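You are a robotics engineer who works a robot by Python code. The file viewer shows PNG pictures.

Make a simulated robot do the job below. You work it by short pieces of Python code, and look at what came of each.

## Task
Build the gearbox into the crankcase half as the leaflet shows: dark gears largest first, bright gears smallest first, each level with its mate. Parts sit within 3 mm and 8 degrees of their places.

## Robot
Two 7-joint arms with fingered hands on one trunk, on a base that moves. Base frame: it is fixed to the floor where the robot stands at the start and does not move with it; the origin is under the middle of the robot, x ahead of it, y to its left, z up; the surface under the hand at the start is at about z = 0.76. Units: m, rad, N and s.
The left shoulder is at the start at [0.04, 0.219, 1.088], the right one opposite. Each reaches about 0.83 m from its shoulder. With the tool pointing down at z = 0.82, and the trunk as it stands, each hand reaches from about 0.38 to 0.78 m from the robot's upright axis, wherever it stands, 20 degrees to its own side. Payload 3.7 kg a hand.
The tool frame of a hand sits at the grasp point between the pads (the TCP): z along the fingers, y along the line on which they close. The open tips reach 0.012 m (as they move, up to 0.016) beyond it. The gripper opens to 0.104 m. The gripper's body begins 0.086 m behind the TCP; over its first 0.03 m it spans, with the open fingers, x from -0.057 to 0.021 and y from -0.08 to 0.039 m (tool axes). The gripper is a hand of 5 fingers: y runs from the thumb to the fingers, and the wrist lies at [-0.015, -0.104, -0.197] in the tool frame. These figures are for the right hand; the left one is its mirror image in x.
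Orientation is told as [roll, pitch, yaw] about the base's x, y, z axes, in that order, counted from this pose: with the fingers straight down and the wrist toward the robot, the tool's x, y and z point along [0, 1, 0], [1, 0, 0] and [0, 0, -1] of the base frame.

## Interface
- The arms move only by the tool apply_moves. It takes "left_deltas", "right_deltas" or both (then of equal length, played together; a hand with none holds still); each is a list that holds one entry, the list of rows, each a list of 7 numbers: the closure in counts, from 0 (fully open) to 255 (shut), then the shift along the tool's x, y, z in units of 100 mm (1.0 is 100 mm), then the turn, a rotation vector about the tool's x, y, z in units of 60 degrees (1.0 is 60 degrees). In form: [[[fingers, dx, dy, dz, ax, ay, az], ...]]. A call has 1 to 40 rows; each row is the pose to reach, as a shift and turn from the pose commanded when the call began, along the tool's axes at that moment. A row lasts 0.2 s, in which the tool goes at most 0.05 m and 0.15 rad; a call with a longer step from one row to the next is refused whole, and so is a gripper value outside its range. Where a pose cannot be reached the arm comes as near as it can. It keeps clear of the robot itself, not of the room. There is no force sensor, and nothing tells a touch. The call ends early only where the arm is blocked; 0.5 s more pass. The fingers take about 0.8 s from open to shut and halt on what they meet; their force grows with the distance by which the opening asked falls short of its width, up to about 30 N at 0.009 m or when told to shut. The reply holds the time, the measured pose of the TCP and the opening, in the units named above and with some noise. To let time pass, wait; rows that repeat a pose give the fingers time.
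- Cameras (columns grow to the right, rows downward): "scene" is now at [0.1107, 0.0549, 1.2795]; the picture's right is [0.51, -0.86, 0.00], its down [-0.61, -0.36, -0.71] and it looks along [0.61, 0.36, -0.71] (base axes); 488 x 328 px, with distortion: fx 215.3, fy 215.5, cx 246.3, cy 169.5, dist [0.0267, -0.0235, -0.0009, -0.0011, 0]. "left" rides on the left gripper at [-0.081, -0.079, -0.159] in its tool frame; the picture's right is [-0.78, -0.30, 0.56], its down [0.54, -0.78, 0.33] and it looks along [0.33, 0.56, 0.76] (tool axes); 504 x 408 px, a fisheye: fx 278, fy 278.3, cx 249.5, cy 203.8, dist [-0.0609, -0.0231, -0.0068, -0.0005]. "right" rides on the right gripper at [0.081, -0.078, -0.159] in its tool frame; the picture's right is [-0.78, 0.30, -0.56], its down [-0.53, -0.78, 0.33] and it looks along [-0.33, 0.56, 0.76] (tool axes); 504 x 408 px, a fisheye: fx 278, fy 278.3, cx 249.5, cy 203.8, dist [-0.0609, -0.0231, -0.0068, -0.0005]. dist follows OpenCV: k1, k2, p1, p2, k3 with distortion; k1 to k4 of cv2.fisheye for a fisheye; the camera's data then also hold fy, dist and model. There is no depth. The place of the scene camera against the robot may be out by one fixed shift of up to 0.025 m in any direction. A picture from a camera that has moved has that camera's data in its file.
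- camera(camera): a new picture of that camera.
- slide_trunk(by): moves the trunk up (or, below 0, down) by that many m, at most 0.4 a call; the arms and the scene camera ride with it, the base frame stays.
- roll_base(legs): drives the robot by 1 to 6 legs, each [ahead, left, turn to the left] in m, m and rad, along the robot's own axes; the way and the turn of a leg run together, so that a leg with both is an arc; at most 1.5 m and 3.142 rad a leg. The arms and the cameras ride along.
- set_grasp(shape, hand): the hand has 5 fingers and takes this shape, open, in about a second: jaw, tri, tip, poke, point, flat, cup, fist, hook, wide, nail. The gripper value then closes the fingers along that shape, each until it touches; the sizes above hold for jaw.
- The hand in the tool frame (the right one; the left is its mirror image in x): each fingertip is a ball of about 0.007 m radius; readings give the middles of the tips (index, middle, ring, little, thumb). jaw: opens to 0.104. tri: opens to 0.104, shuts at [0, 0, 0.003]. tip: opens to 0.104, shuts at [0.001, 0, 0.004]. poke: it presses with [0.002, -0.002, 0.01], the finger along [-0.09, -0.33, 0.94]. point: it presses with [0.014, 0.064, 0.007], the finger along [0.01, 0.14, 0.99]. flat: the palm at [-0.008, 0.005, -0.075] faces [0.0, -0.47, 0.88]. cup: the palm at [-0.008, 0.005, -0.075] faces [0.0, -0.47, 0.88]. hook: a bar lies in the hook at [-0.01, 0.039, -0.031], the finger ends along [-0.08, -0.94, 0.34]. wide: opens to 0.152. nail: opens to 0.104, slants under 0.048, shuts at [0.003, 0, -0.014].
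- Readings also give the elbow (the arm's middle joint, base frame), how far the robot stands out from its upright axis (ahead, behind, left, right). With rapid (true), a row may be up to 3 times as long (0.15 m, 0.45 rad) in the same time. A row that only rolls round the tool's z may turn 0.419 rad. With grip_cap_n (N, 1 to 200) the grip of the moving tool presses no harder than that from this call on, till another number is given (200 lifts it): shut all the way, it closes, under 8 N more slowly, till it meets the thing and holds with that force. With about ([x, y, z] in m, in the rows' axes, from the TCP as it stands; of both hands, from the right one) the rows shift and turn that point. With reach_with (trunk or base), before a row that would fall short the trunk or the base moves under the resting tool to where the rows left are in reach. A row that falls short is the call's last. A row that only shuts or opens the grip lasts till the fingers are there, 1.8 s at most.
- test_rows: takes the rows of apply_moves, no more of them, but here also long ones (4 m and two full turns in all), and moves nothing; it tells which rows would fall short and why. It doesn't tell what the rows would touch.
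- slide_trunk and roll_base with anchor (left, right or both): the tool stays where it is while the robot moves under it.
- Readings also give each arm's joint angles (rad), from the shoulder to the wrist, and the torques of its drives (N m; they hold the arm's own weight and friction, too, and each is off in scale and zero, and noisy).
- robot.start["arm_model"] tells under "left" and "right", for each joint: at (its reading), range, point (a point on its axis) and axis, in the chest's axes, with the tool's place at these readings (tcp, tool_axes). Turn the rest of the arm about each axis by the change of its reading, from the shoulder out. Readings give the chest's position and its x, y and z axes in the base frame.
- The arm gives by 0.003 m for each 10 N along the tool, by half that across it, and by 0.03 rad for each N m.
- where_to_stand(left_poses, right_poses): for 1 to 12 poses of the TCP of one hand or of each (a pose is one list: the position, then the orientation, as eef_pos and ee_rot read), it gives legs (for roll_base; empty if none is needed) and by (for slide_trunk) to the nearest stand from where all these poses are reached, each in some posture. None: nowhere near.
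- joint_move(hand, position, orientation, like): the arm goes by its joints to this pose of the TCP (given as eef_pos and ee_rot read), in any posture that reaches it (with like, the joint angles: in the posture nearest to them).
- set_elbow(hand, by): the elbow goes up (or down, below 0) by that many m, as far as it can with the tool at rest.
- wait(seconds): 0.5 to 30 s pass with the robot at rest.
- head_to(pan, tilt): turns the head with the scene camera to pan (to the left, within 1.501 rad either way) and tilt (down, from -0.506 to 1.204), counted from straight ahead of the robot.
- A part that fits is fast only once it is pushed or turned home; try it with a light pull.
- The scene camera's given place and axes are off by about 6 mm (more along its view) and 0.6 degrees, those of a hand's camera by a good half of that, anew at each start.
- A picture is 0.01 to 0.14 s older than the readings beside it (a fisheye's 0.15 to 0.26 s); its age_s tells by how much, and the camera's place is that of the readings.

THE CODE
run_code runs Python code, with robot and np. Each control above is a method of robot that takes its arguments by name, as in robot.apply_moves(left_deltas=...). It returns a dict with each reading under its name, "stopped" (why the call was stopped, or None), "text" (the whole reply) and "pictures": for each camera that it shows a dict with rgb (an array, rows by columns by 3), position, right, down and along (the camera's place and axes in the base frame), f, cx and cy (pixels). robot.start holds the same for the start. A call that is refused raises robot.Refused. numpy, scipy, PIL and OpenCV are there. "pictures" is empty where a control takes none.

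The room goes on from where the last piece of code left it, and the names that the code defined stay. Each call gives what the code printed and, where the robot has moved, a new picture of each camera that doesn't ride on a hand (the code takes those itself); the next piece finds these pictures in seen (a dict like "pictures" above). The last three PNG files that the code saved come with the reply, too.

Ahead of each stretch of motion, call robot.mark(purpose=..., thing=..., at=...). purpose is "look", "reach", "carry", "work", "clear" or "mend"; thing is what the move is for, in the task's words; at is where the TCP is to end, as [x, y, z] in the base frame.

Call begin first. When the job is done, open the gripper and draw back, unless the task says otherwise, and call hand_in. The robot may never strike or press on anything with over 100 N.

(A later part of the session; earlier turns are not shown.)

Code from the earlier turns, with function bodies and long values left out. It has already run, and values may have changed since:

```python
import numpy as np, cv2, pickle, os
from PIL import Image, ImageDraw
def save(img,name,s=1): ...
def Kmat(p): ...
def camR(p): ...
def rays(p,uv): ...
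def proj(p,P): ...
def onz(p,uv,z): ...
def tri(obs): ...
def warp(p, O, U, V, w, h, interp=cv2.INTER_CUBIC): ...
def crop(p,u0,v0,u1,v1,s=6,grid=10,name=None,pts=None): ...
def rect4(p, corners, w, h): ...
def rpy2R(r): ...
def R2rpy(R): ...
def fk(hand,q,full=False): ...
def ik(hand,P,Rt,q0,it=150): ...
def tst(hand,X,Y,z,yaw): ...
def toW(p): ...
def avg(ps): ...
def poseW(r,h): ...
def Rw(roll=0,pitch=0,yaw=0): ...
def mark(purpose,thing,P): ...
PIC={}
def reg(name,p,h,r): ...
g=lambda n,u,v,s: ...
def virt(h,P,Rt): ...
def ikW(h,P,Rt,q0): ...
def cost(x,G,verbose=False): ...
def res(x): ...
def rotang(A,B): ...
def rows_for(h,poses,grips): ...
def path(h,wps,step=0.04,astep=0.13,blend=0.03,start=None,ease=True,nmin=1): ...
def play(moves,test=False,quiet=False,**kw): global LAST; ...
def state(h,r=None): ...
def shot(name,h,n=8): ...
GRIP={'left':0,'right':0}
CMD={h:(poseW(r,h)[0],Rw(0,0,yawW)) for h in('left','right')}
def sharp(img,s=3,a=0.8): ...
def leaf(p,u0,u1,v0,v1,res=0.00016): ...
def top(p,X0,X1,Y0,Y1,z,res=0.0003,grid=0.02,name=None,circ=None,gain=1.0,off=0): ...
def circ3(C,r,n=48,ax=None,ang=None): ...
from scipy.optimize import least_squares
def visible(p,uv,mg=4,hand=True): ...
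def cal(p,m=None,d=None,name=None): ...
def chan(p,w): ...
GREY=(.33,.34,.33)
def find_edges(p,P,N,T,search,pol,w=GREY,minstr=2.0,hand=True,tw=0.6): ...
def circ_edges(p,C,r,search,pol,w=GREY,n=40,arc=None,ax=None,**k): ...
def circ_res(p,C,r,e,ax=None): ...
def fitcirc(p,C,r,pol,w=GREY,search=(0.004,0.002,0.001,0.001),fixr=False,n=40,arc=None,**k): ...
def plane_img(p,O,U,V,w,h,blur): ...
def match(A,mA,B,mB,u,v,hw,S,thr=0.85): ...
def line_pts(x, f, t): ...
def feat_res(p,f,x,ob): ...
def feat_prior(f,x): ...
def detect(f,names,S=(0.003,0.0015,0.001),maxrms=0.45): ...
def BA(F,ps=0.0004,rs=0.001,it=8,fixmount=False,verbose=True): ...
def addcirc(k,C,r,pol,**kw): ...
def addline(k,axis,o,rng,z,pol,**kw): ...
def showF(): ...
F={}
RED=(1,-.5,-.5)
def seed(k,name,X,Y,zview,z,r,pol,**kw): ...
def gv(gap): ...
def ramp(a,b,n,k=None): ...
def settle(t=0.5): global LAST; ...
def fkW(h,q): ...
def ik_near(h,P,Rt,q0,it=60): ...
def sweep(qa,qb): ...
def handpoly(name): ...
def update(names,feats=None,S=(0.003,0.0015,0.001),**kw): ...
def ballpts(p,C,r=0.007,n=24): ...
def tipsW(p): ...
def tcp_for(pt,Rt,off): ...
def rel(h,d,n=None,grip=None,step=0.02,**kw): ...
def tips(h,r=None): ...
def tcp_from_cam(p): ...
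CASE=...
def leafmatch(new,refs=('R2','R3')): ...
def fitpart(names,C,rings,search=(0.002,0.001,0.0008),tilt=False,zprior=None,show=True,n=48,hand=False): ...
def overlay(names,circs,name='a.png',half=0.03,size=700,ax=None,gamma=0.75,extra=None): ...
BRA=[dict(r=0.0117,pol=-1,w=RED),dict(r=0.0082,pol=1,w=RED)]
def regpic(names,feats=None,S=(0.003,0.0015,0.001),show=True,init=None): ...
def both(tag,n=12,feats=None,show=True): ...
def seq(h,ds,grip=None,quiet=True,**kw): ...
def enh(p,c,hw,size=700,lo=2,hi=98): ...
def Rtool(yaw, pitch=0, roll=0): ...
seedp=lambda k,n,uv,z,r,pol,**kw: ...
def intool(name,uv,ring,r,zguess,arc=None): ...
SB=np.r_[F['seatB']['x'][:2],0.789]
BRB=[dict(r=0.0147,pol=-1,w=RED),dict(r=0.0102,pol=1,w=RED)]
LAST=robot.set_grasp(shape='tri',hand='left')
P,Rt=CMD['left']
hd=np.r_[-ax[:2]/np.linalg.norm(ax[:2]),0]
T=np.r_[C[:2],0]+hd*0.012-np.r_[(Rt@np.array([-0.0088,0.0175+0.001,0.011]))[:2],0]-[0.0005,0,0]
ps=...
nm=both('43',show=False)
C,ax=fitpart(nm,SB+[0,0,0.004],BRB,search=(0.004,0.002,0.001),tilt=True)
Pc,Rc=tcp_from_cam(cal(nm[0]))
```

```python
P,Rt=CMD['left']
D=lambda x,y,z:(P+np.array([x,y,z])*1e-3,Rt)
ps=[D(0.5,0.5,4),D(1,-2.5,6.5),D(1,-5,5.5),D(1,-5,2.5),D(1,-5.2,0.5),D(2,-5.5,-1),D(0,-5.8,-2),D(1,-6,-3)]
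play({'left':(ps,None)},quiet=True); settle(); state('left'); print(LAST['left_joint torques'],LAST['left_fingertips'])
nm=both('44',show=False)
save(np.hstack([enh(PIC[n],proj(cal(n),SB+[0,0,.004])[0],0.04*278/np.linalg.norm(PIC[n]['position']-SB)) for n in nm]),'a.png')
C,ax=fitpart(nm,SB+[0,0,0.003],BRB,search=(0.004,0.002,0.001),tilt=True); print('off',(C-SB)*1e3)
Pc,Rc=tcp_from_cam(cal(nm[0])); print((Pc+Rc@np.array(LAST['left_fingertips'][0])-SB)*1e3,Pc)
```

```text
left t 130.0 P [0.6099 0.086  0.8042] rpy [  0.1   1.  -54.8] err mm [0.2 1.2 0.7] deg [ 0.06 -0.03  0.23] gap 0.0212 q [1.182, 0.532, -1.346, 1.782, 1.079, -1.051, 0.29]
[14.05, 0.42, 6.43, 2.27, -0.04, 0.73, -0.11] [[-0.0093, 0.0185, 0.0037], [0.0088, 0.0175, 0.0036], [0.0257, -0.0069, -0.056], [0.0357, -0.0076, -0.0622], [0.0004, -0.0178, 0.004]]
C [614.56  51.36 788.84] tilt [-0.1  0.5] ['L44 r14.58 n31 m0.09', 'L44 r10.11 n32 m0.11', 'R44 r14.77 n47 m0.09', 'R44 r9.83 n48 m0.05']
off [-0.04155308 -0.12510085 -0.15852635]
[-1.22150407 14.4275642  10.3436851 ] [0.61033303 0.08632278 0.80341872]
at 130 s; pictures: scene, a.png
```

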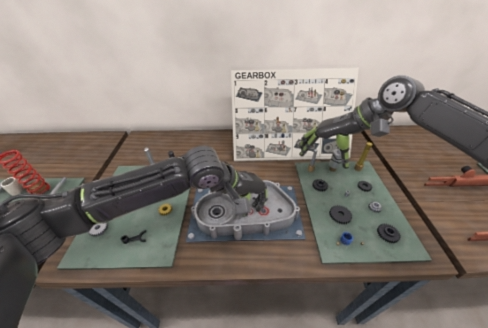

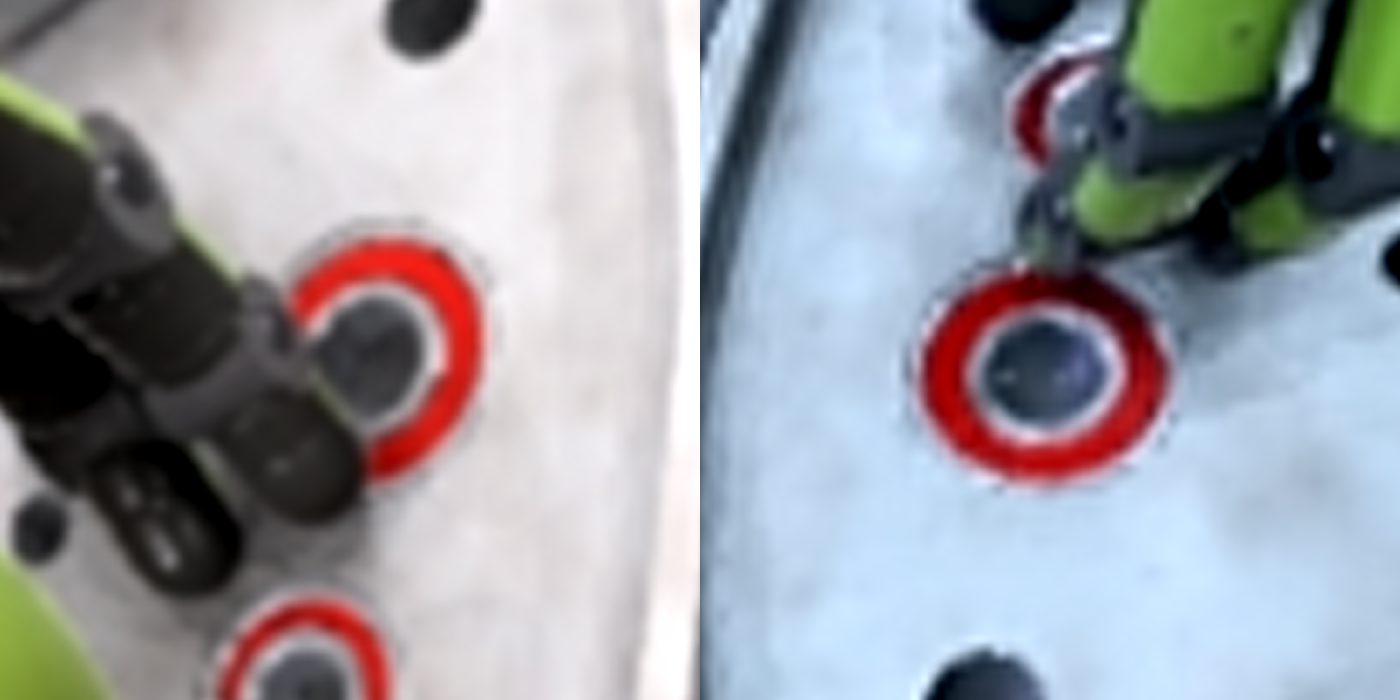

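```python
lib9='''
def side(p,xy,z0,z1,half=0.025,res=0.00012,grid=True,ax=None,gamma=0.7,lines=None):
    """picture on the upright plane through xy that faces the camera"""
    d=np.r_[np.array(xy[:2])-p['position'][:2],0]; d/=np.linalg.norm(d); u=np.array([d[1],-d[0],0])
    w=int(2*half/res); h=int((z1-z0)/res)
    img=warp(p,np.r_[xy[:2],z1]-u*half,u*res,[0,0,-res],w,h); img=np.clip(255*(img/255.)**gamma,0,255).astype(np.uint8)
    im=Image.fromarray(img); dr=ImageDraw.Draw(im)
    if grid:
        for z in np.arange(np.ceil(z0/0.005)*0.005,z1,0.005):
            y=(z1-z)/res
            if round(z*1000)%10==0: dr.text((2,y-5),'%d'%round(z*1000),fill=(255,255,0))
            for s in np.arange(-0.02,0.0201,0.005):
                x=(s+half)/res; dr.line([(x-1,y),(x+1,y)],fill=(255,255,0) if abs(s)>1e-6 else (255,0,0))
    return np.array(im)
def sil_pts(p,B,ax,r,ss,sgn):
    P=np.array(B)+np.outer(ss,ax); v=P-p['position']; v-=np.outer(v@ax,ax); D=np.linalg.norm(v,axis=1,keepdims=True); v/=D
    N=sgn*np.cross(v,ax); k=r/D; N=N*np.sqrt(1-k*k)-v*k
    return P+r*N,N
def fitshaft(names,B,ax,segs,search=(0.003,0.0015,0.001),show=True,tprior=3,pprior=5,minstr=1.5,ret=False):
    """B: axis point (its z is kept); segs: list of dict(r,s=(s0,s1),pol,w,pics) along the axis from B"""
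    cams={n:cal(n) for n in names}; items=[(n,g,sg) for n in names for g in segs if n in g.get('pics',names) or n[0] in g.get('pics',[]) for sg in g.get('sides',(1,-1))]
    keys=sorted({(n,id(g)) for n,g,_ in items}); ki={k:i for i,k in enumerate(keys)}; r0=np.zeros(len(keys))
    for n,g,_ in items: r0[ki[n,id(g)]]=g['r']
    ax=np.array(ax,float)/ax[2]; x=np.r_[B[0],B[1],ax[0],ax[1],r0]; x0=x.copy()
    def unp(x): a=np.array([x[2],x[3],1.]); return np.array([x[0],x[1],B[2]]),a/np.linalg.norm(a)
    for S in search:
        b,a=unp(x); E=[]
        for n,g,sg in items:
            ss=np.arange(g['s'][0],g['s'][1]+1e-6,0.002); P,N=sil_pts(cams[n],b,a,x[4+ki[n,id(g)]],ss,sg)
            e=find_edges(cams[n],P,N,np.tile(a,(len(ss),1)),S,g.get('pol',0),g.get('w',GREY),minstr=minstr,hand=g.get('hand',False))
            E.append(np.c_[ss[e[:,0].astype(int)],e[:,1:]])
        def fn(y):
            b,a=unp(y); o=[]
            for (n,g,sg),e in zip(items,E):
                if not len(e): continue
                P,N=sil_pts(cams[n],b,a,y[4+ki[n,id(g)]],e[:,0],sg); uv=proj(cams[n],P); t=proj(cams[n],P+a*1e-4)-uv; t/=np.linalg.norm(t,axis=1,keepdims=True); d=e[:,1:3]-uv
                o.append((d[:,0]*t[:,1]-d[:,1]*t[:,0])*g.get('wt',1))
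            return np.concatenate(o+[(y[4:]-r0)*1000,(y[2:4]-x0[2:4])*tprior,(y[:2]-x0[:2])*pprior])
        s=least_squares(fn,x,loss='cauchy',f_scale=0.3,x_scale=np.r_[1e-3,1e-3,.02,.02,[1e-3]*len(keys)]); x=s.x
    b,a=unp(x)
    if show:
        o=0; info=[]
        for (n,g,sg),e in zip(items,E):
            rs=s.fun[o:o+len(e)]; o+=len(e); info.append('%s%+d r%.1f %d/%d'%(n,sg,x[4+ki[n,id(g)]]*1e3,(np.abs(rs)<0.4).sum(),len(e)))
        print('B',(b*1e3).round(2),'tilt',np.degrees(x[2:4]).round(2),info)
    return b,a
'''
open('lib9.py','w').write(lib9); exec(lib9)
for k in('seatB','brgB'): F[k]['gone']=True
addcirc('redA',[0.6144,0.0916,0.7888],0.0115,-1,w=RED); addcirc('redB',[0.6145,0.0514,0.7888],0.0147,-1,w=RED)
addcirc('redAi',[0.6144,0.0916,0.7888],0.0079,1,w=RED); addcirc('redBi',[0.6145,0.0514,0.7888],0.010,1,w=RED)
ims=[side(cal('L21'),[0.7965,0.402],0.755,0.88),side(cal('L28'),[0.7965,0.402],0.755,0.88),side(cal('L21'),[0.795,0.331],0.755,0.88),side(cal('R4'),[0.795,0.331],0.755,0.88)]
save(np.hstack(ims),'a.png')
ims=[side(cal('R2'),[0.795,-0.124],0.755,0.88),side(cal('L9'),[0.795,-0.124],0.755,0.88),side(cal('R3b'),[0.795,-0.285],0.755,0.88),side(cal('L32'),[0.795,-0.285],0.755,0.88)]
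save(np.hstack(ims),'b.png')
ims=[side(cal(n),[0.795,-0.20],0.755,0.88) for n in ('R0','R4','L32','R3b')]
save(np.hstack(ims),'c.png')
```

```text
at 130 s; pictures: a.png, b.png, c.png
```

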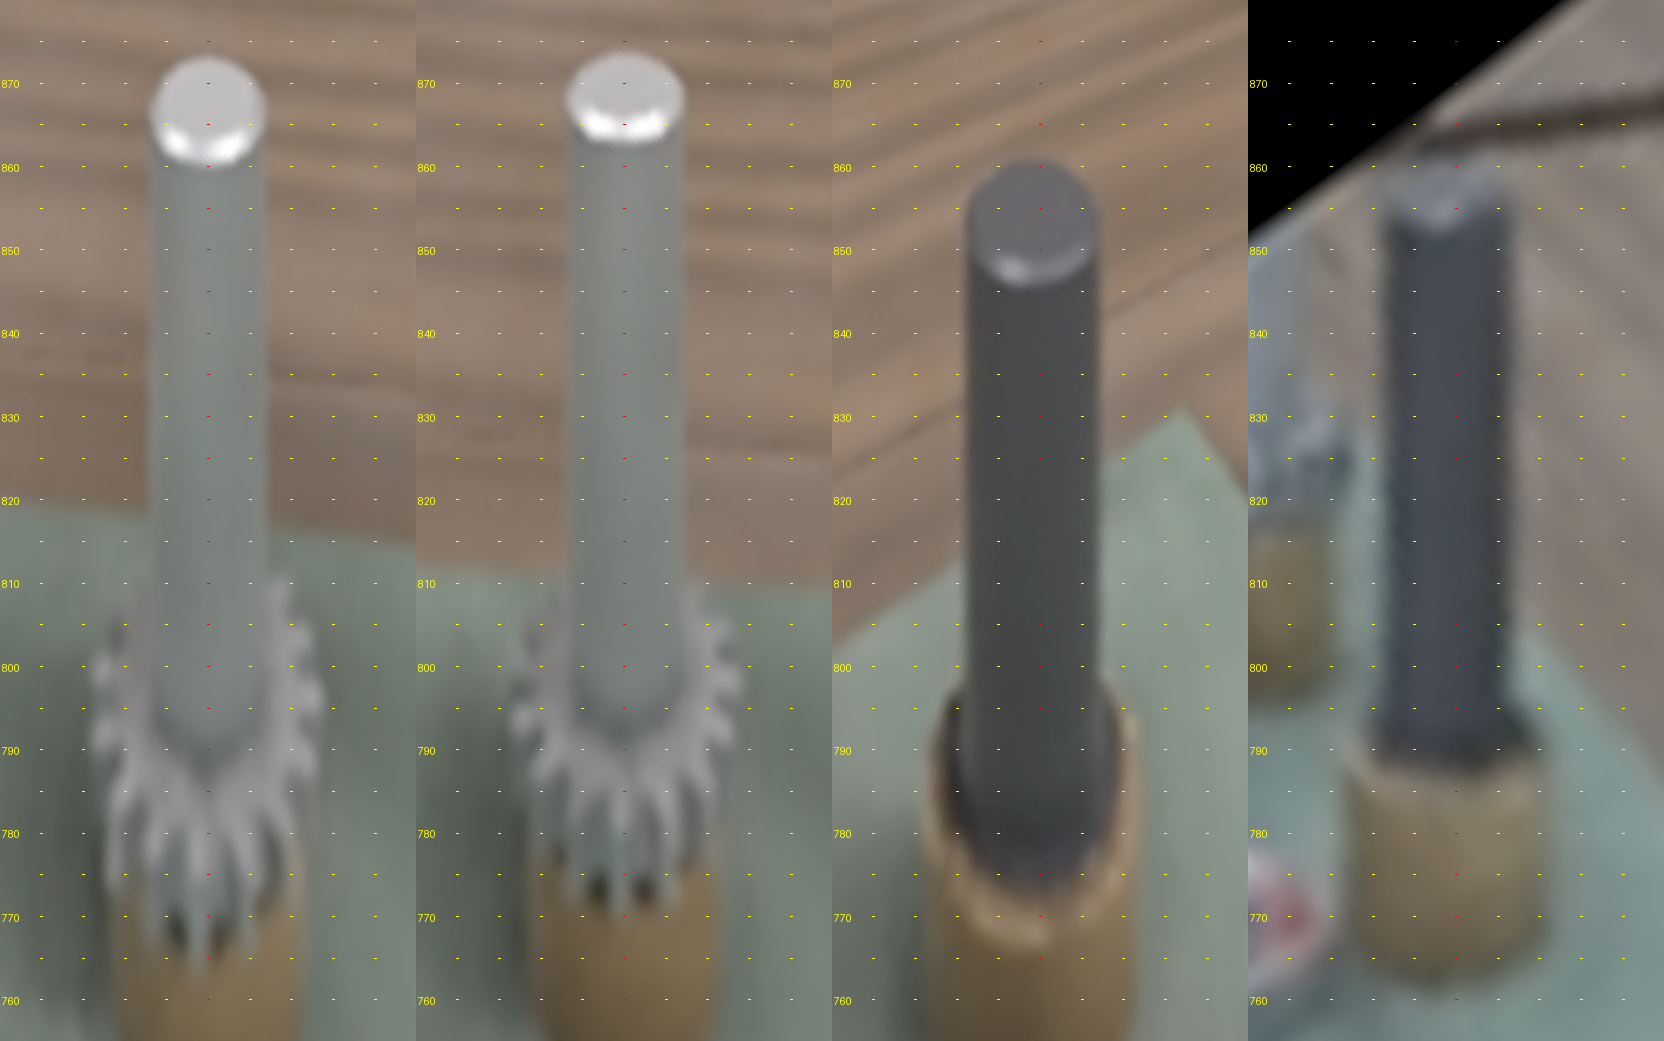

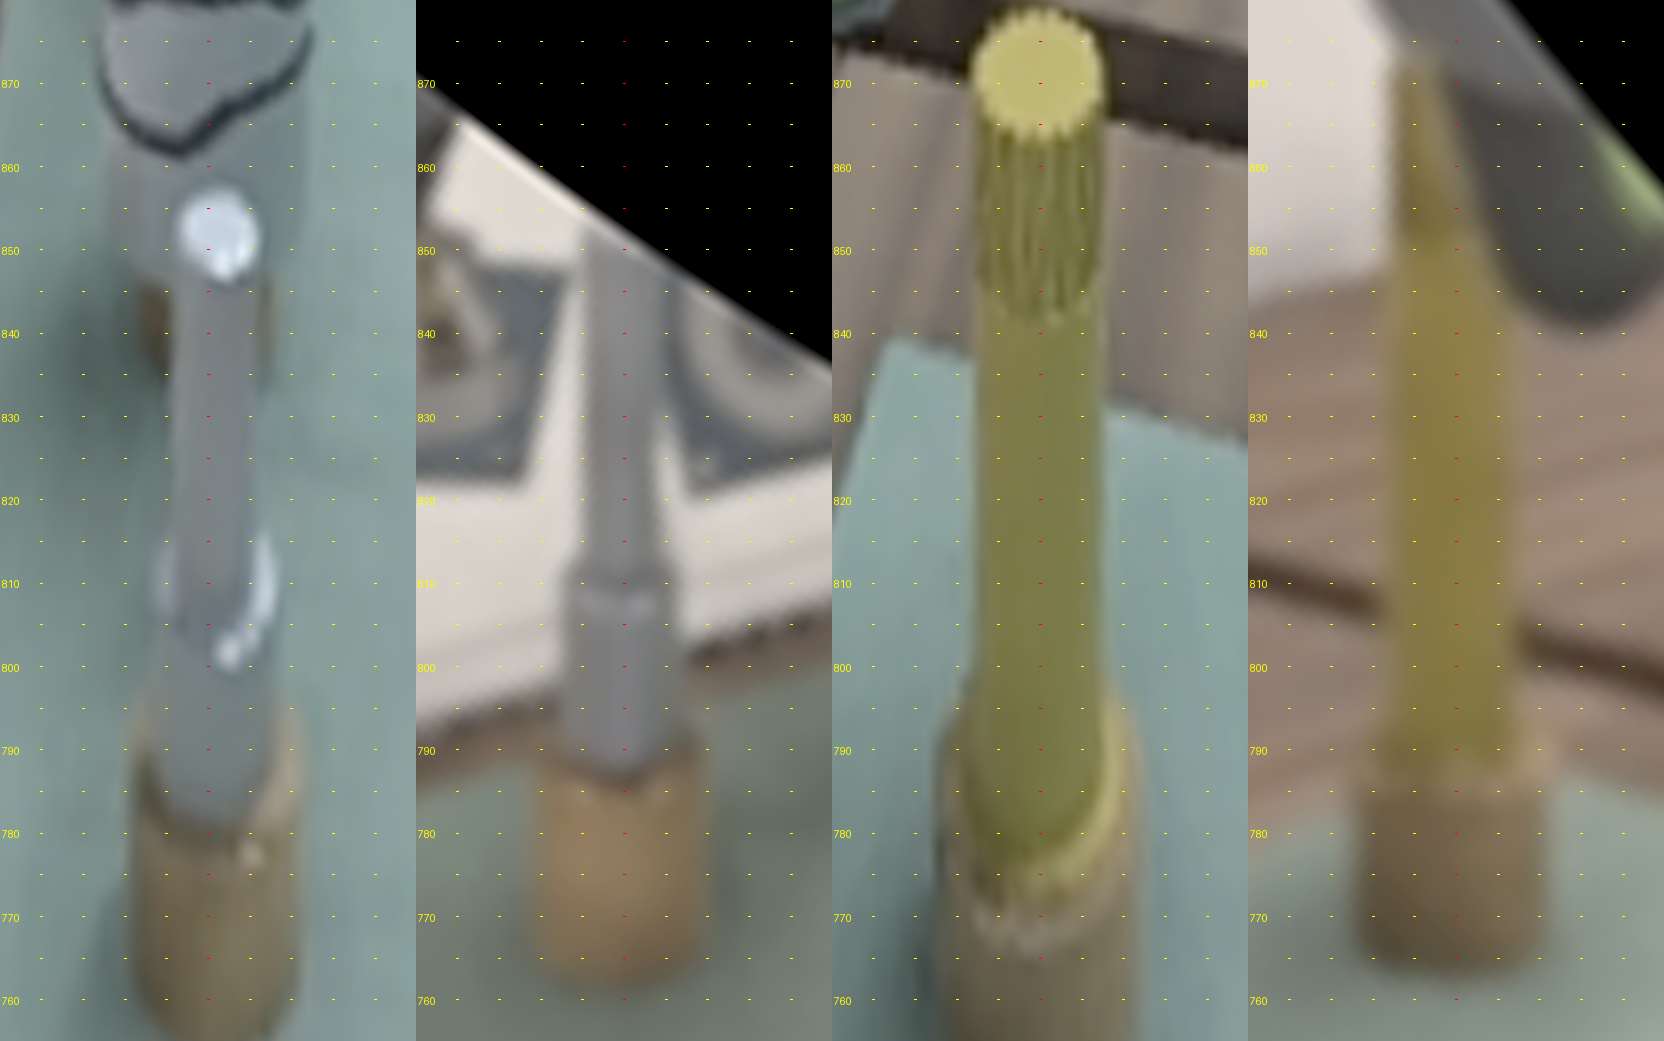

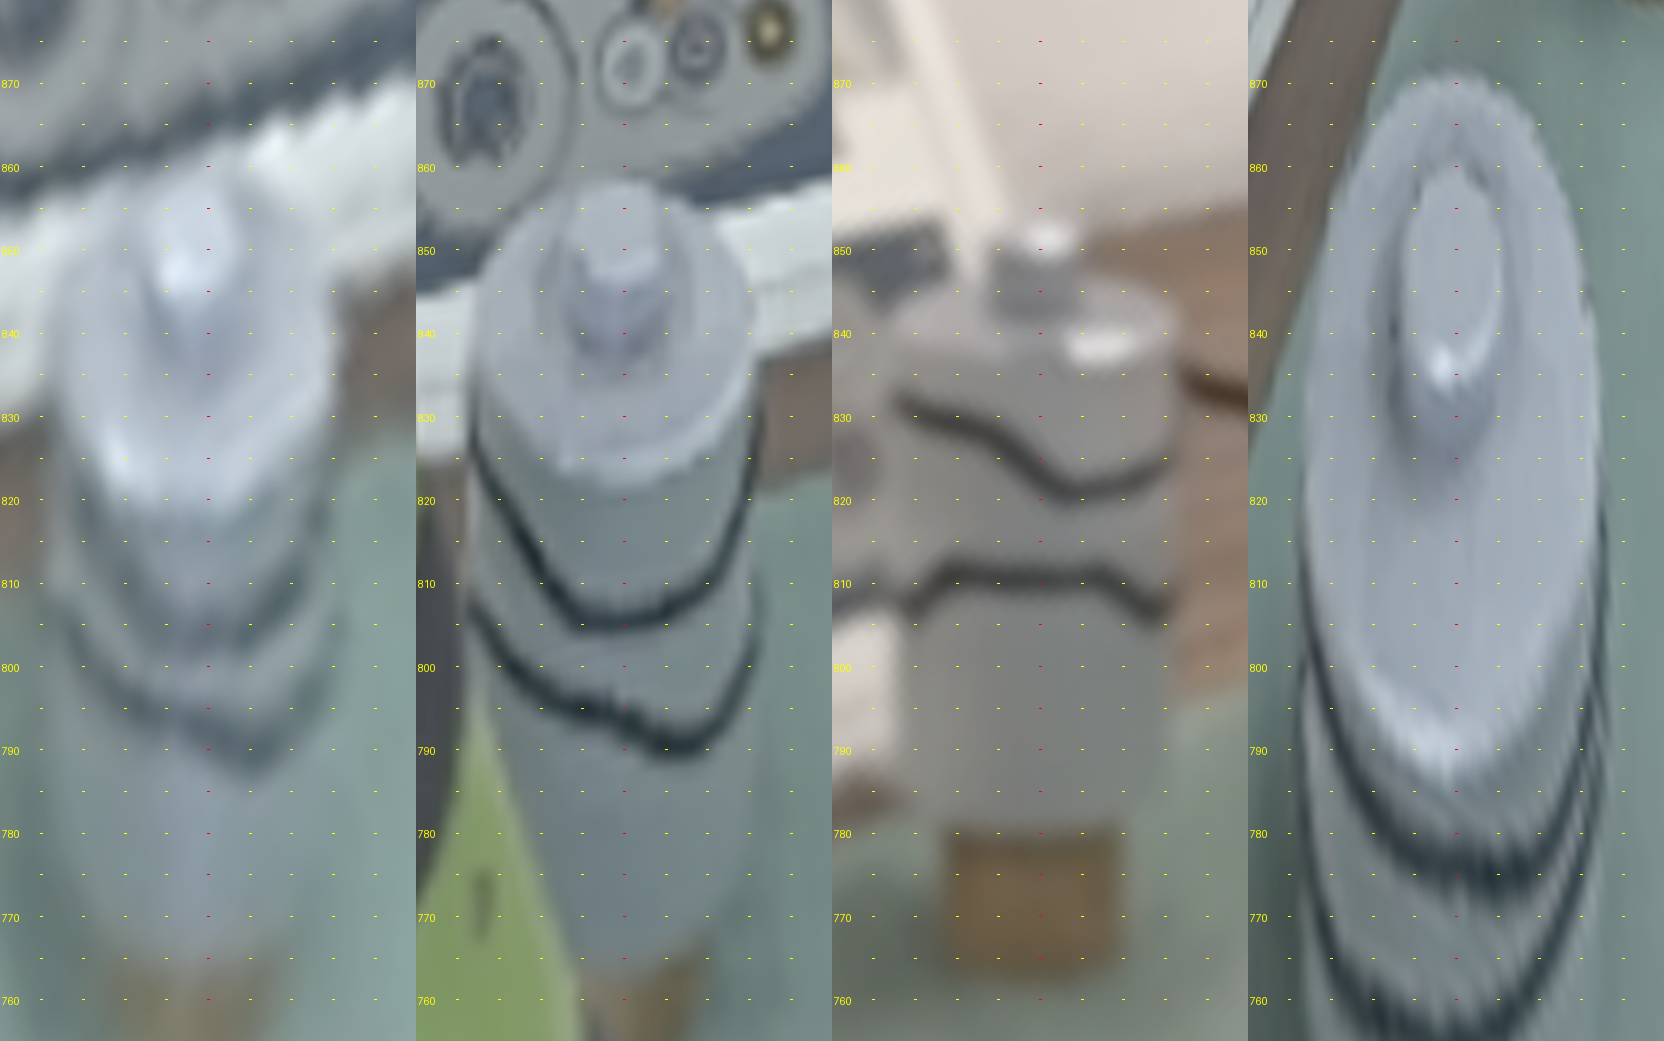

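```python
P,Rt=CMD['left']; IN=np.array([0.7965,0.402,0.868]); Rl=Rtool(-20)
mark('reach','bright shaft',IN-[0,0,0.012])
ps=path('left',[(P+[0.003,0.006,0.05],Rtool(-50)),([0.765,0.36,0.905],Rl),(IN+[0,0,0.034],Rl),(IN+[0,0,0.021],Rl)],step=0.04,blend=0.018)
play({'left':(ps,[GRIP['left']]*2+[gv(0.034)]*(len(ps)-2))},quiet=True); settle(); state('left'); print(LAST['left_fingertips'])
shot('L45','left',12); shot('R45','right',16); handpoly('L45'); handpoly('R45')
CASE+=['redA','redB','redAi','redBi']
regpic(['R45']); save(PIC['L45']['rgb'],'a.png',2.5)
p=cal('L45'); Pc,Rc=tcp_from_cam(p); print(Pc)
overlay(['L45'],[np.r_[IN,0.007]],name='b.png',half=0.04,size=900)
print(fitpart(['R45'],np.array([0.6144,0.0916,0.7888]),BRA,zprior=1e4),fitpart(['R45'],np.array([0.6145,0.0514,0.7888]),BRB,zprior=1e4))
```

```text
left t 134.3 P [0.797  0.4027 0.8899] rpy [  0.    0.1 -20. ] err mm [0.5 0.7 0.9] deg [ 0.04  0.11 -0.04] gap 0.0332 q [1.36, 0.754, -1.131, 1.049, 1.358, -1.101, -0.115]
[[-0.0087, 0.0243, 0.004], [0.0087, 0.0234, 0.0039], [0.0257, -0.0069, -0.056], [0.0357, -0.0076, -0.0622], [0.0005, -0.0251, 0.0025]]
R45 [ 0.52 -0.24  0.3 ] [ 0.04 -0.07  0.  ] {'kickH': 2.7, 'rodH': 2.0, 'drumH': 3.6, 'crank': 7.4, 'dowF': 3.0, 'dowN': 0.9, 'b1': 1.0, 'b2': 0.5, 'b3': 0.4, 'b4': 1.6, 'b5': 6.9, 'b6': 3.8, 'boltFL': 0.2, 'boltFR': 1.4, 'boltNR': 1.2, 'redA': 27.4, 'redB': 5.0, 'redAi': 13.5, 'redBi': 2.3}
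[0.79661751 0.40210014 0.88913843]
C [614.58  91.6  788.8 ] tilt [ 0. -0.] ['R45 r11.98 n48 m0.15', 'R45 r7.58 n48 m0.09']
C [614.54  51.52 788.8 ] tilt [-0. -0.] ['R45 r14.85 n48 m0.06', 'R45 r9.89 n48 m0.04']
(array([0.61458348, 0.0916011 , 0.7888    ]), array([ 0.00000001, -0.00000006,  1.        ])) (array([0.61453764, 0.05151802, 0.7888    ]), array([-0.00000001, -0.        ,  1.        ]))
at 134 s; pictures: scene, a.png, b.png
```

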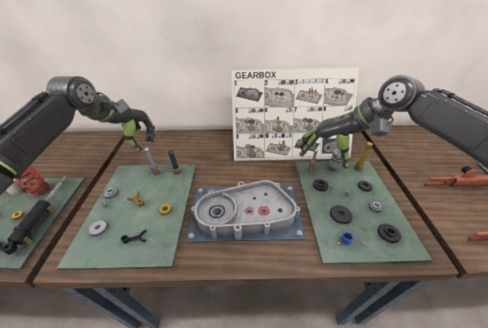

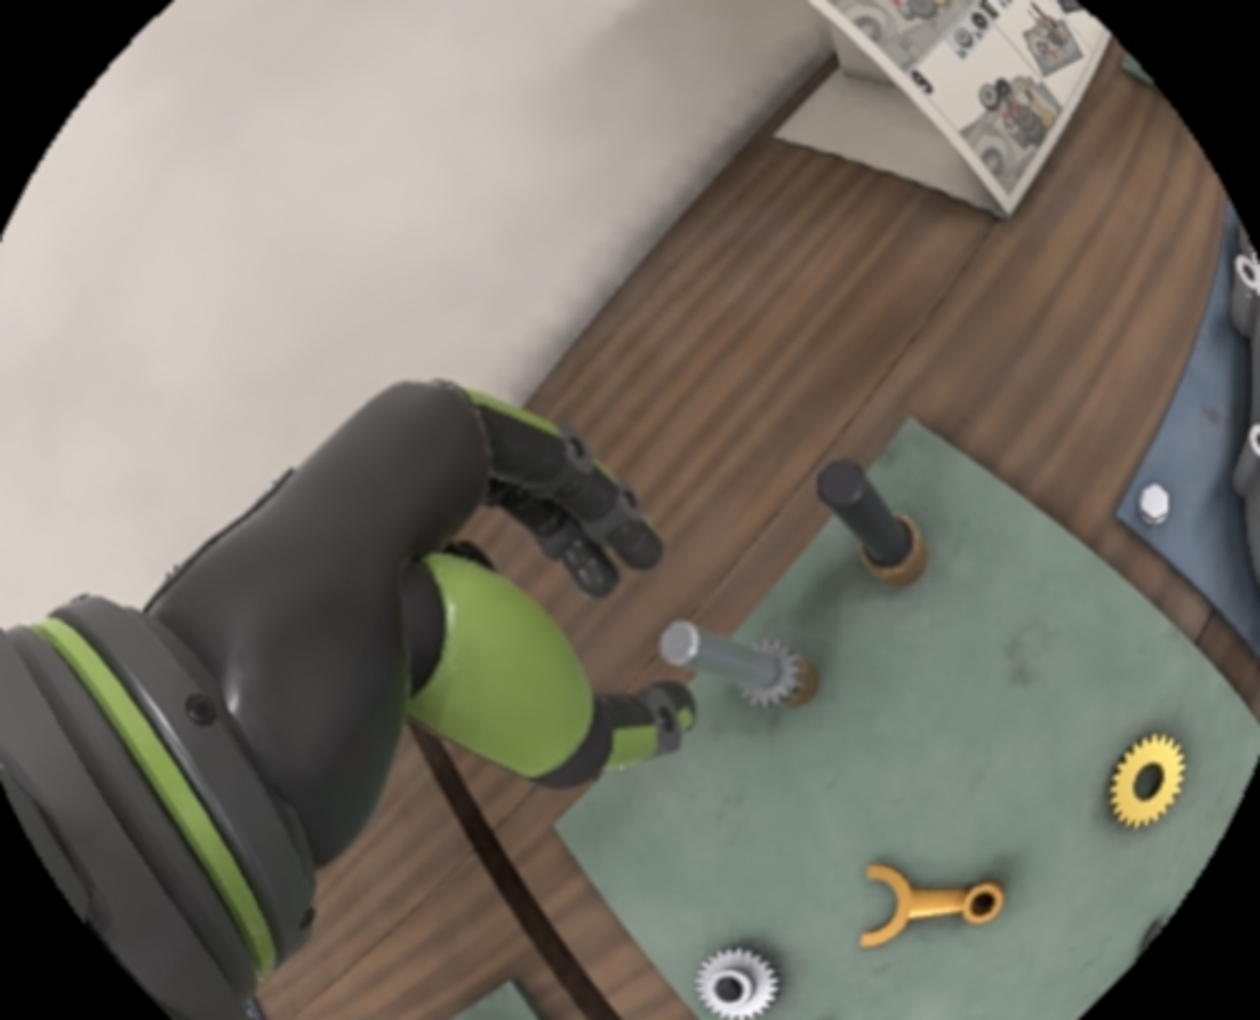

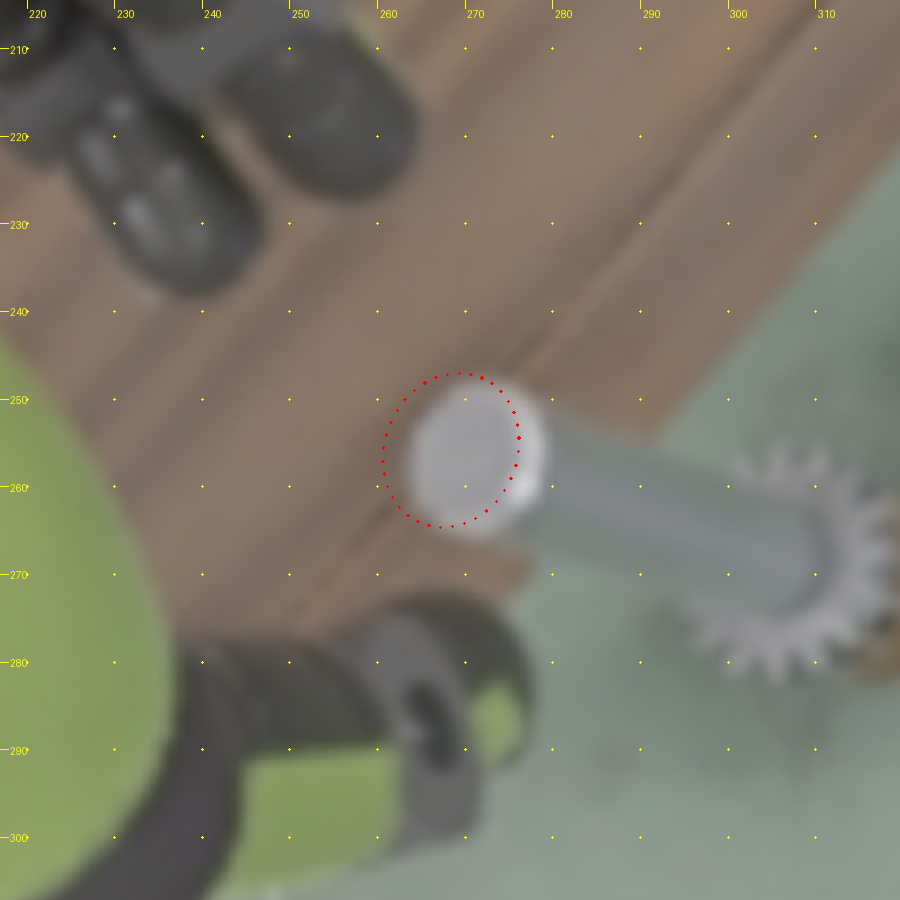

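```python
for k in('redA','redAi','redB','redBi'): F[k]['x'][3]={'redA':0.01198,'redAi':0.00758,'redB':0.01485,'redBi':0.00989}[k]; F[k]['x'][4]={'redA':0.01137,'redAi':0.0083,'redB':0.01465,'redBi':0.01012}[k]
F['redA']['x'][:2]=F['redAi']['x'][:2]=[0.61452,0.09158]; F['redB']['x'][:2]=F['redBi']['x'][:2]=[0.61454,0.05146]
X,e=tri([(cal('L45'),(271.2,256.8)),(cal('L21'),(647/2.5-.3,286/2.5-.3)),(cal('L28'),(617/2.5-.3,229/2.5-.3)),(cal('R1'),(136/2.5-.3,287/2.5-.3))]); print(X,e)
X2,e=tri([(cal('L45'),(840/2.5-.3,483/2.5-.3)),(cal('L21'),(912/2.5-.3,137/2.5-.3)),(cal('L28'),(864/2.5-.3,98/2.5-.3)),(cal('R4'),(241.5,3))]); print(X2,e)
IN=onz(cal('L45'),(271.2,256.8),X[2]); OUT=onz(cal('L45'),(840/2.5-.3,483/2.5-.3),X2[2]); print(IN,OUT)
P,Rt=CMD['left']; G=IN+[0,0,-0.012]-np.r_[(Rt@np.array([0.0005,0.0008,0]))[:2],0]+np.r_[(P-Pc)[:2],0]
ps=[(P+(G-P)*np.array(w),Rt) for w in ([.8,.8,.2],[1,1,.55],[1,1,.87],[1,1,1],[1,1,1],[1,1,1])]
play({'left':(ps,[gv(0.032),gv(0.030),gv(0.026),gv(0.022),gv(0.022),255])},quiet=True,grip_cap_n=12); settle(); state('left'); print(LAST['left_fingertips'])
shot('L46','left',12); crop(PIC['L46'],215,205,320,305,s=9,name='a.png')
```

```text
[0.79505492 0.40146475 0.86801235] [[-1.4, -0.3], [0.2, -1.0], [1.2, 0.6], [-0.3, 0.3]]
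[0.7929184  0.33207927 0.85619179] [[-1.0, 1.2], [1.2, -1.2], [0.3, 0.2], [0.1, 0.1]]
[0.79391448 0.40077767 0.86801235] [0.79286126 0.33082659 0.85619179]
left t 137.2 P [0.7932 0.4011 0.857 ] rpy [  0.    0.1 -20. ] err mm [0.3 0.6 1. ] deg [ 0.04  0.11 -0.04] gap 0.0056 q [1.29, 0.763, -1.131, 1.079, 1.337, -1.04, -0.101]
[[-0.009, 0.0055, 0.0025], [0.0091, 0.0097, 0.0043], [0.0254, -0.0075, -0.0619], [0.0366, -0.008, -0.0677], [-0.0006, -0.0108, 0.0033]]
at 137 s; pictures: scene, a.png
```

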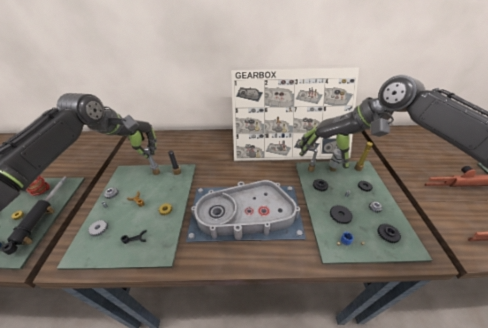

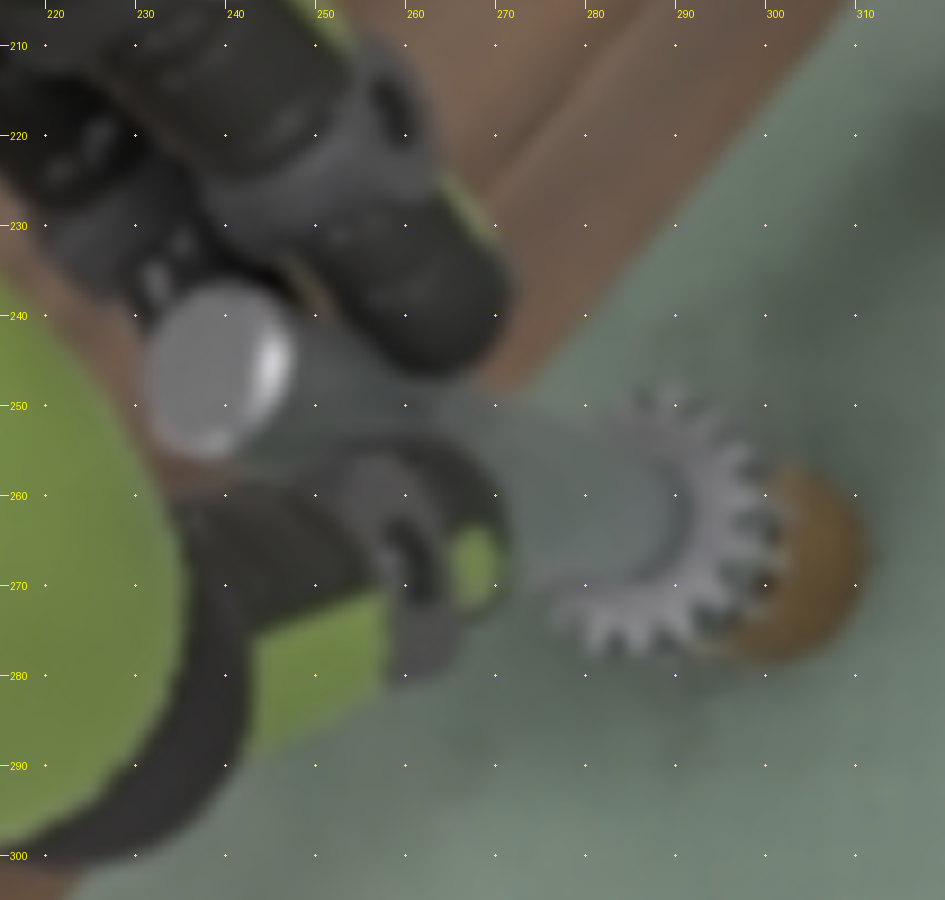

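```python
mark('carry','bright shaft',[0.6145,0.0916,0.857])
seq('left',[[0,0,4],[0,0,12],[0,0,24],[0,0,38],[-3,-3,52],[-9,-9,62]]); print(LAST['left_fingertips'])
shot('L47','left',12); save(np.hstack([crop(PIC[n],215,215,320,295,s=8) for n in('L46','L47')]),'a.png')
```

```text
left t 139.3 P [0.7831 0.3917 0.9165] rpy [  0.    0.1 -20. ] err mm [-0.7  0.3 -1.5] deg [ 0.04  0.11 -0.04] gap 0.0047 q [1.4, 0.792, -1.143, 1.155, 1.353, -1.15, -0.031]
[[-0.0081, 0.0062, 0.004], [0.0104, 0.0109, 0.0047], [0.0243, -0.0038, -0.0662], [0.0376, -0.0049, -0.0714], [0.0001, -0.01, 0.0017]]
at 139 s; pictures: scene, a.png
```

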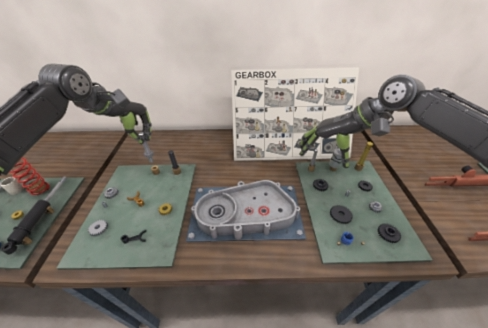

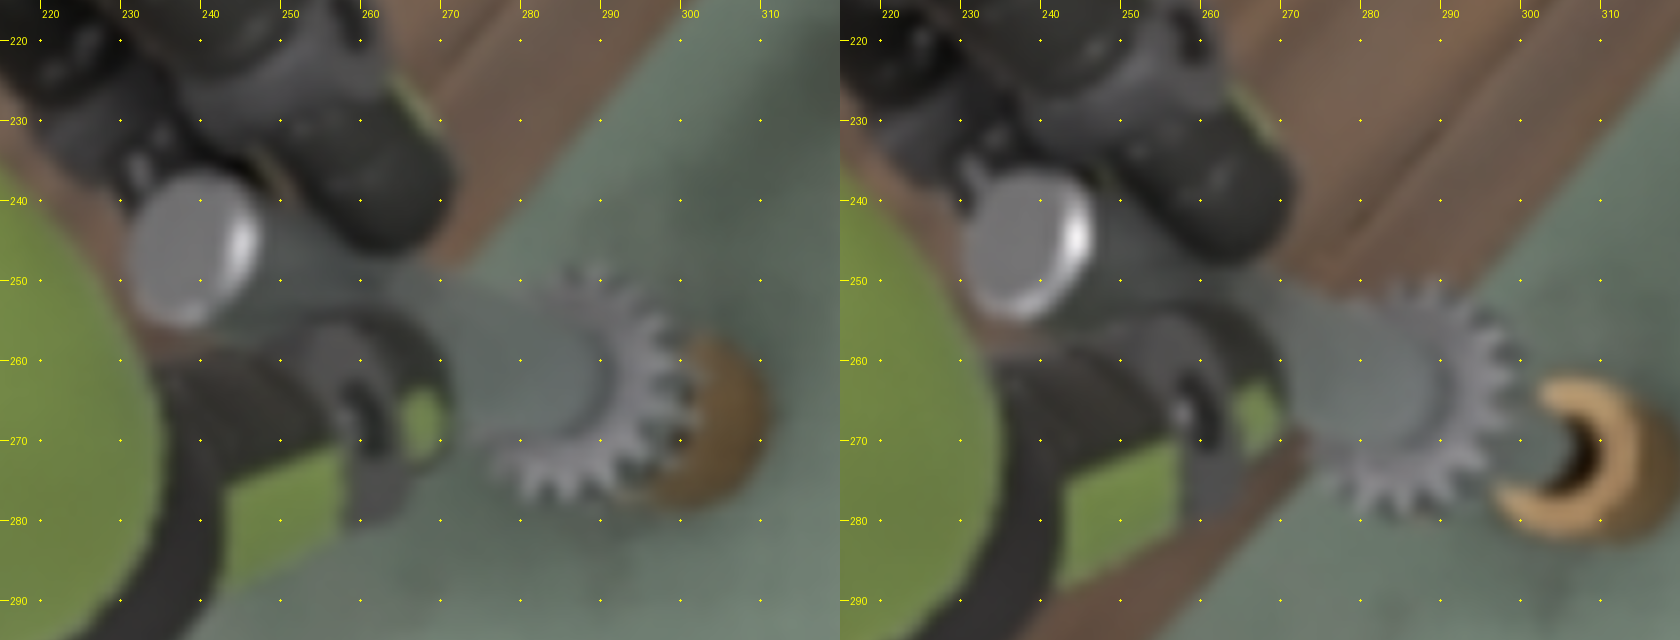

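```python
SA=np.array([0.61452,0.09158,0.7888]); SB=np.array([0.61454,0.05146,0.7888])
P,Rt=CMD['left']; H=SA+[0,0,0.007+0.088]-np.r_[(Rt@np.array([0.0035,-0.001,0]))[:2],0]-[0.001,0,0]
ps=path('left',[(H+[0.004,0.010,0.038],Rt),(H,Rt)],step=0.035,blend=0.015)
play({'left':(ps,None)},quiet=True); settle(); state('left')
nm=both('48',n=20)
save(np.hstack([crop(PIC['L48'],225,215,335,305,s=8),crop(PIC['R48'],85,20,165,110,s=8)]),'a.png')
save(np.hstack([side(cal(n),SA,0.77,0.90) for n in nm]),'b.png')
```

```text
left t 143.4 P [0.6123 0.0882 0.883 ] rpy [  0.1   0.1 -20. ] err mm [-1.   0.3 -0.8] deg [ 0.09  0.09 -0.04] gap 0.0055 q [1.346, 0.454, -1.335, 1.936, 0.855, -1.459, 1.077]
L48 [1.11 0.46 0.08] [ 0.03 -0.09 -0.05] {'kickH': 2.9, 'rodH': 18.3, 'drumH': 2.0, 'crank': 13.9, 'dowN': 2.8, 'b2': 4.6, 'b3': 1.7, 'b4': 3.4, 'b5': 2.7, 'b6': 1.7, 'boltNL': 1.1, 'boltFR': 0.5, 'boltNR': 1.4, 'redB': 3.1, 'redBi': 2.7}
R48 [-0.77 -0.55 -0.33] [-0.07 -0.01  0.  ] {'kickH': 2.7, 'rodH': 1.4, 'drumH': 3.6, 'dowF': 1.8, 'dowN': 1.2, 'b1': 3.0, 'b2': 24.7, 'b3': 3.2, 'b4': 0.7, 'b5': 2.8, 'b6': 2.8, 'boltFL': 0.4, 'boltFR': 0.8, 'boltNR': 1.1, 'redA': 4.2, 'redB': 2.5, 'redBi': 1.0}
at 143 s; pictures: scene, a.png, b.png
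```

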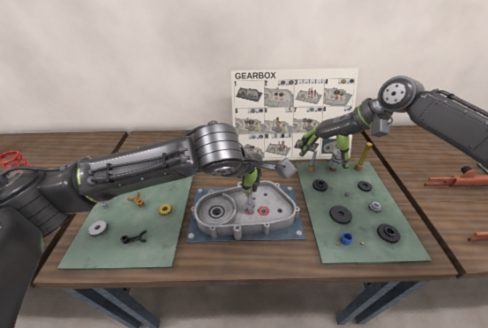

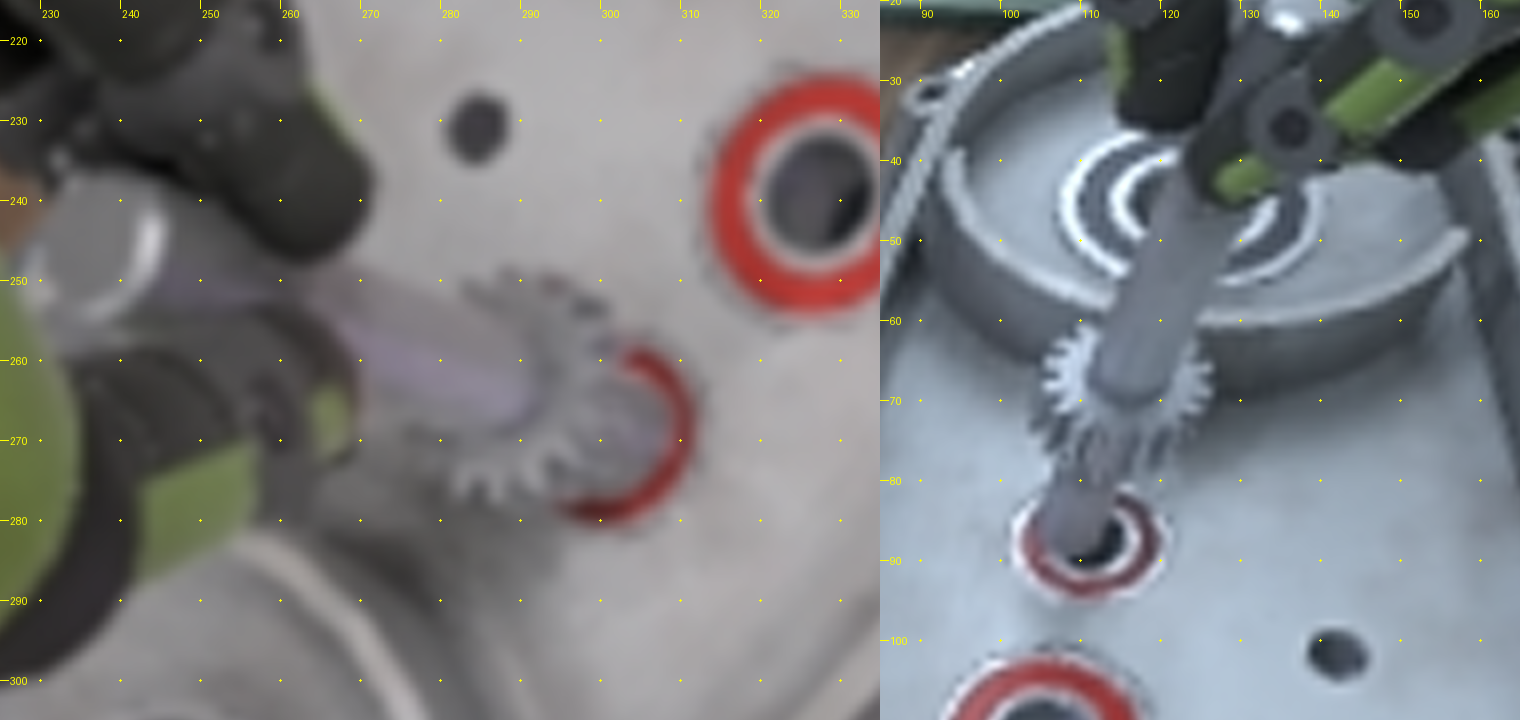

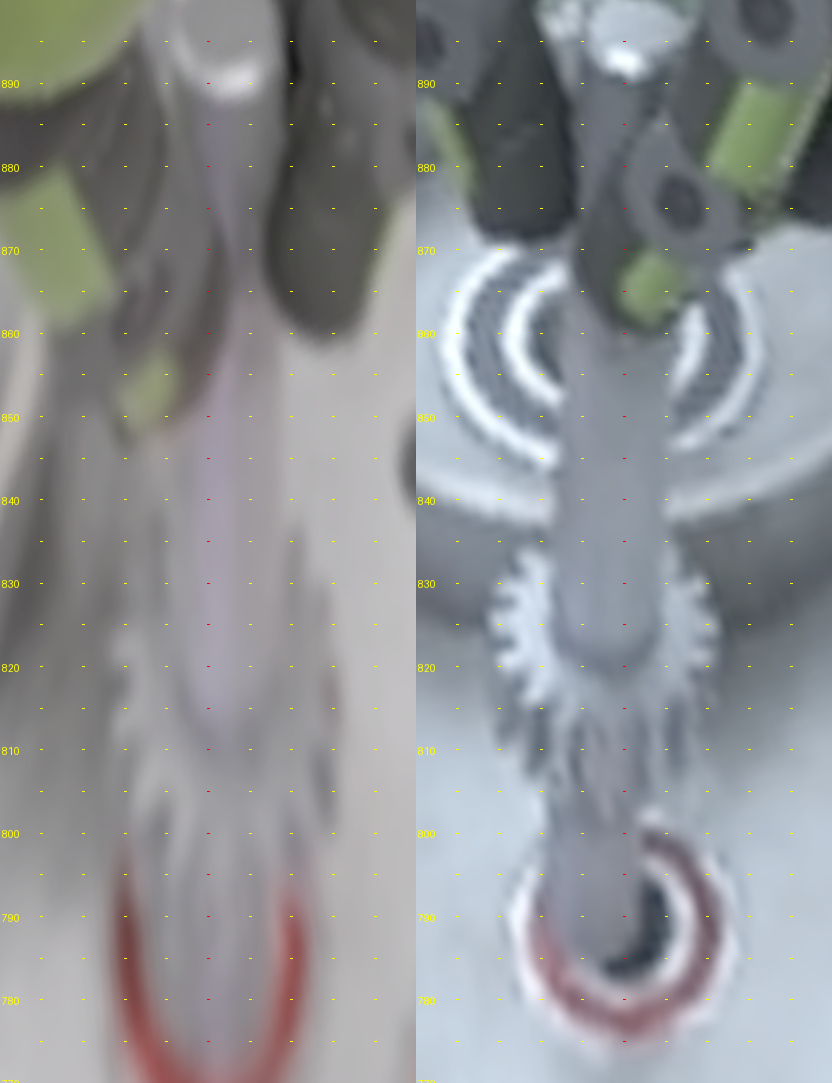

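```python
def more(name,n=40):
    h=PIC[name]['cam']; f=np.mean([robot.camera(camera=h)['pictures'][h]['rgb'] for i in range(n)],0).astype(np.float32)
    PIC[name]['rgbf']=f; PIC[name]['rgb']=f.round().astype(np.uint8)
more('L48',60); more('R48',30)
def deconv(f,sig=1.0,k=0.01):
    h,w=f.shape[:2]; fy=np.fft.fftfreq(h)[:,None]; fx=np.fft.fftfreq(w)[None]; G=np.exp(-2*np.pi**2*sig**2*(fx**2+fy**2)); W=G*(1+k)/(G*G+k)
    return np.stack([np.real(np.fft.ifft2(np.fft.fft2(f[...,i])*W)) for i in range(3)],-1).astype(np.float32)
def enh2(p,c,hw,size=800,lo=3,hi=97,sig=0,pts=None,grid=5):
    f=deconv(p['rgbf'],sig) if sig else p['rgbf']; c=np.array(c); s=size/2/hw
    uu,vv=np.meshgrid(c[0]-hw+np.arange(size)/s,c[1]-hw+np.arange(size)/s); im=cv2.remap(f,uu.astype(np.float32),vv.astype(np.float32),cv2.INTER_CUBIC)
    a,b=np.percentile(im.mean(2),[lo,hi]); f=np.clip((f-a)/(b-a)*235+10,0,255).astype(np.uint8)
    return cv2.resize(crop(f,c[0]-hw,c[1]-hw,c[0]+hw,c[1]+hw,s=s,grid=grid,pts=pts),(size,size))
save(np.hstack([enh2(PIC['L48'],(290,264),27,900,sig=0.9),enh2(PIC['R48'],(113,76),22,900)]),'a.png')
save(np.hstack([enh2(PIC['L47'],(290,264),27,900,sig=0.9),enh2(PIC['L48'],(240,246),18,900,sig=0.9)]),'b.png')
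```

```text
at 143 s; pictures: a.png, b.png
```

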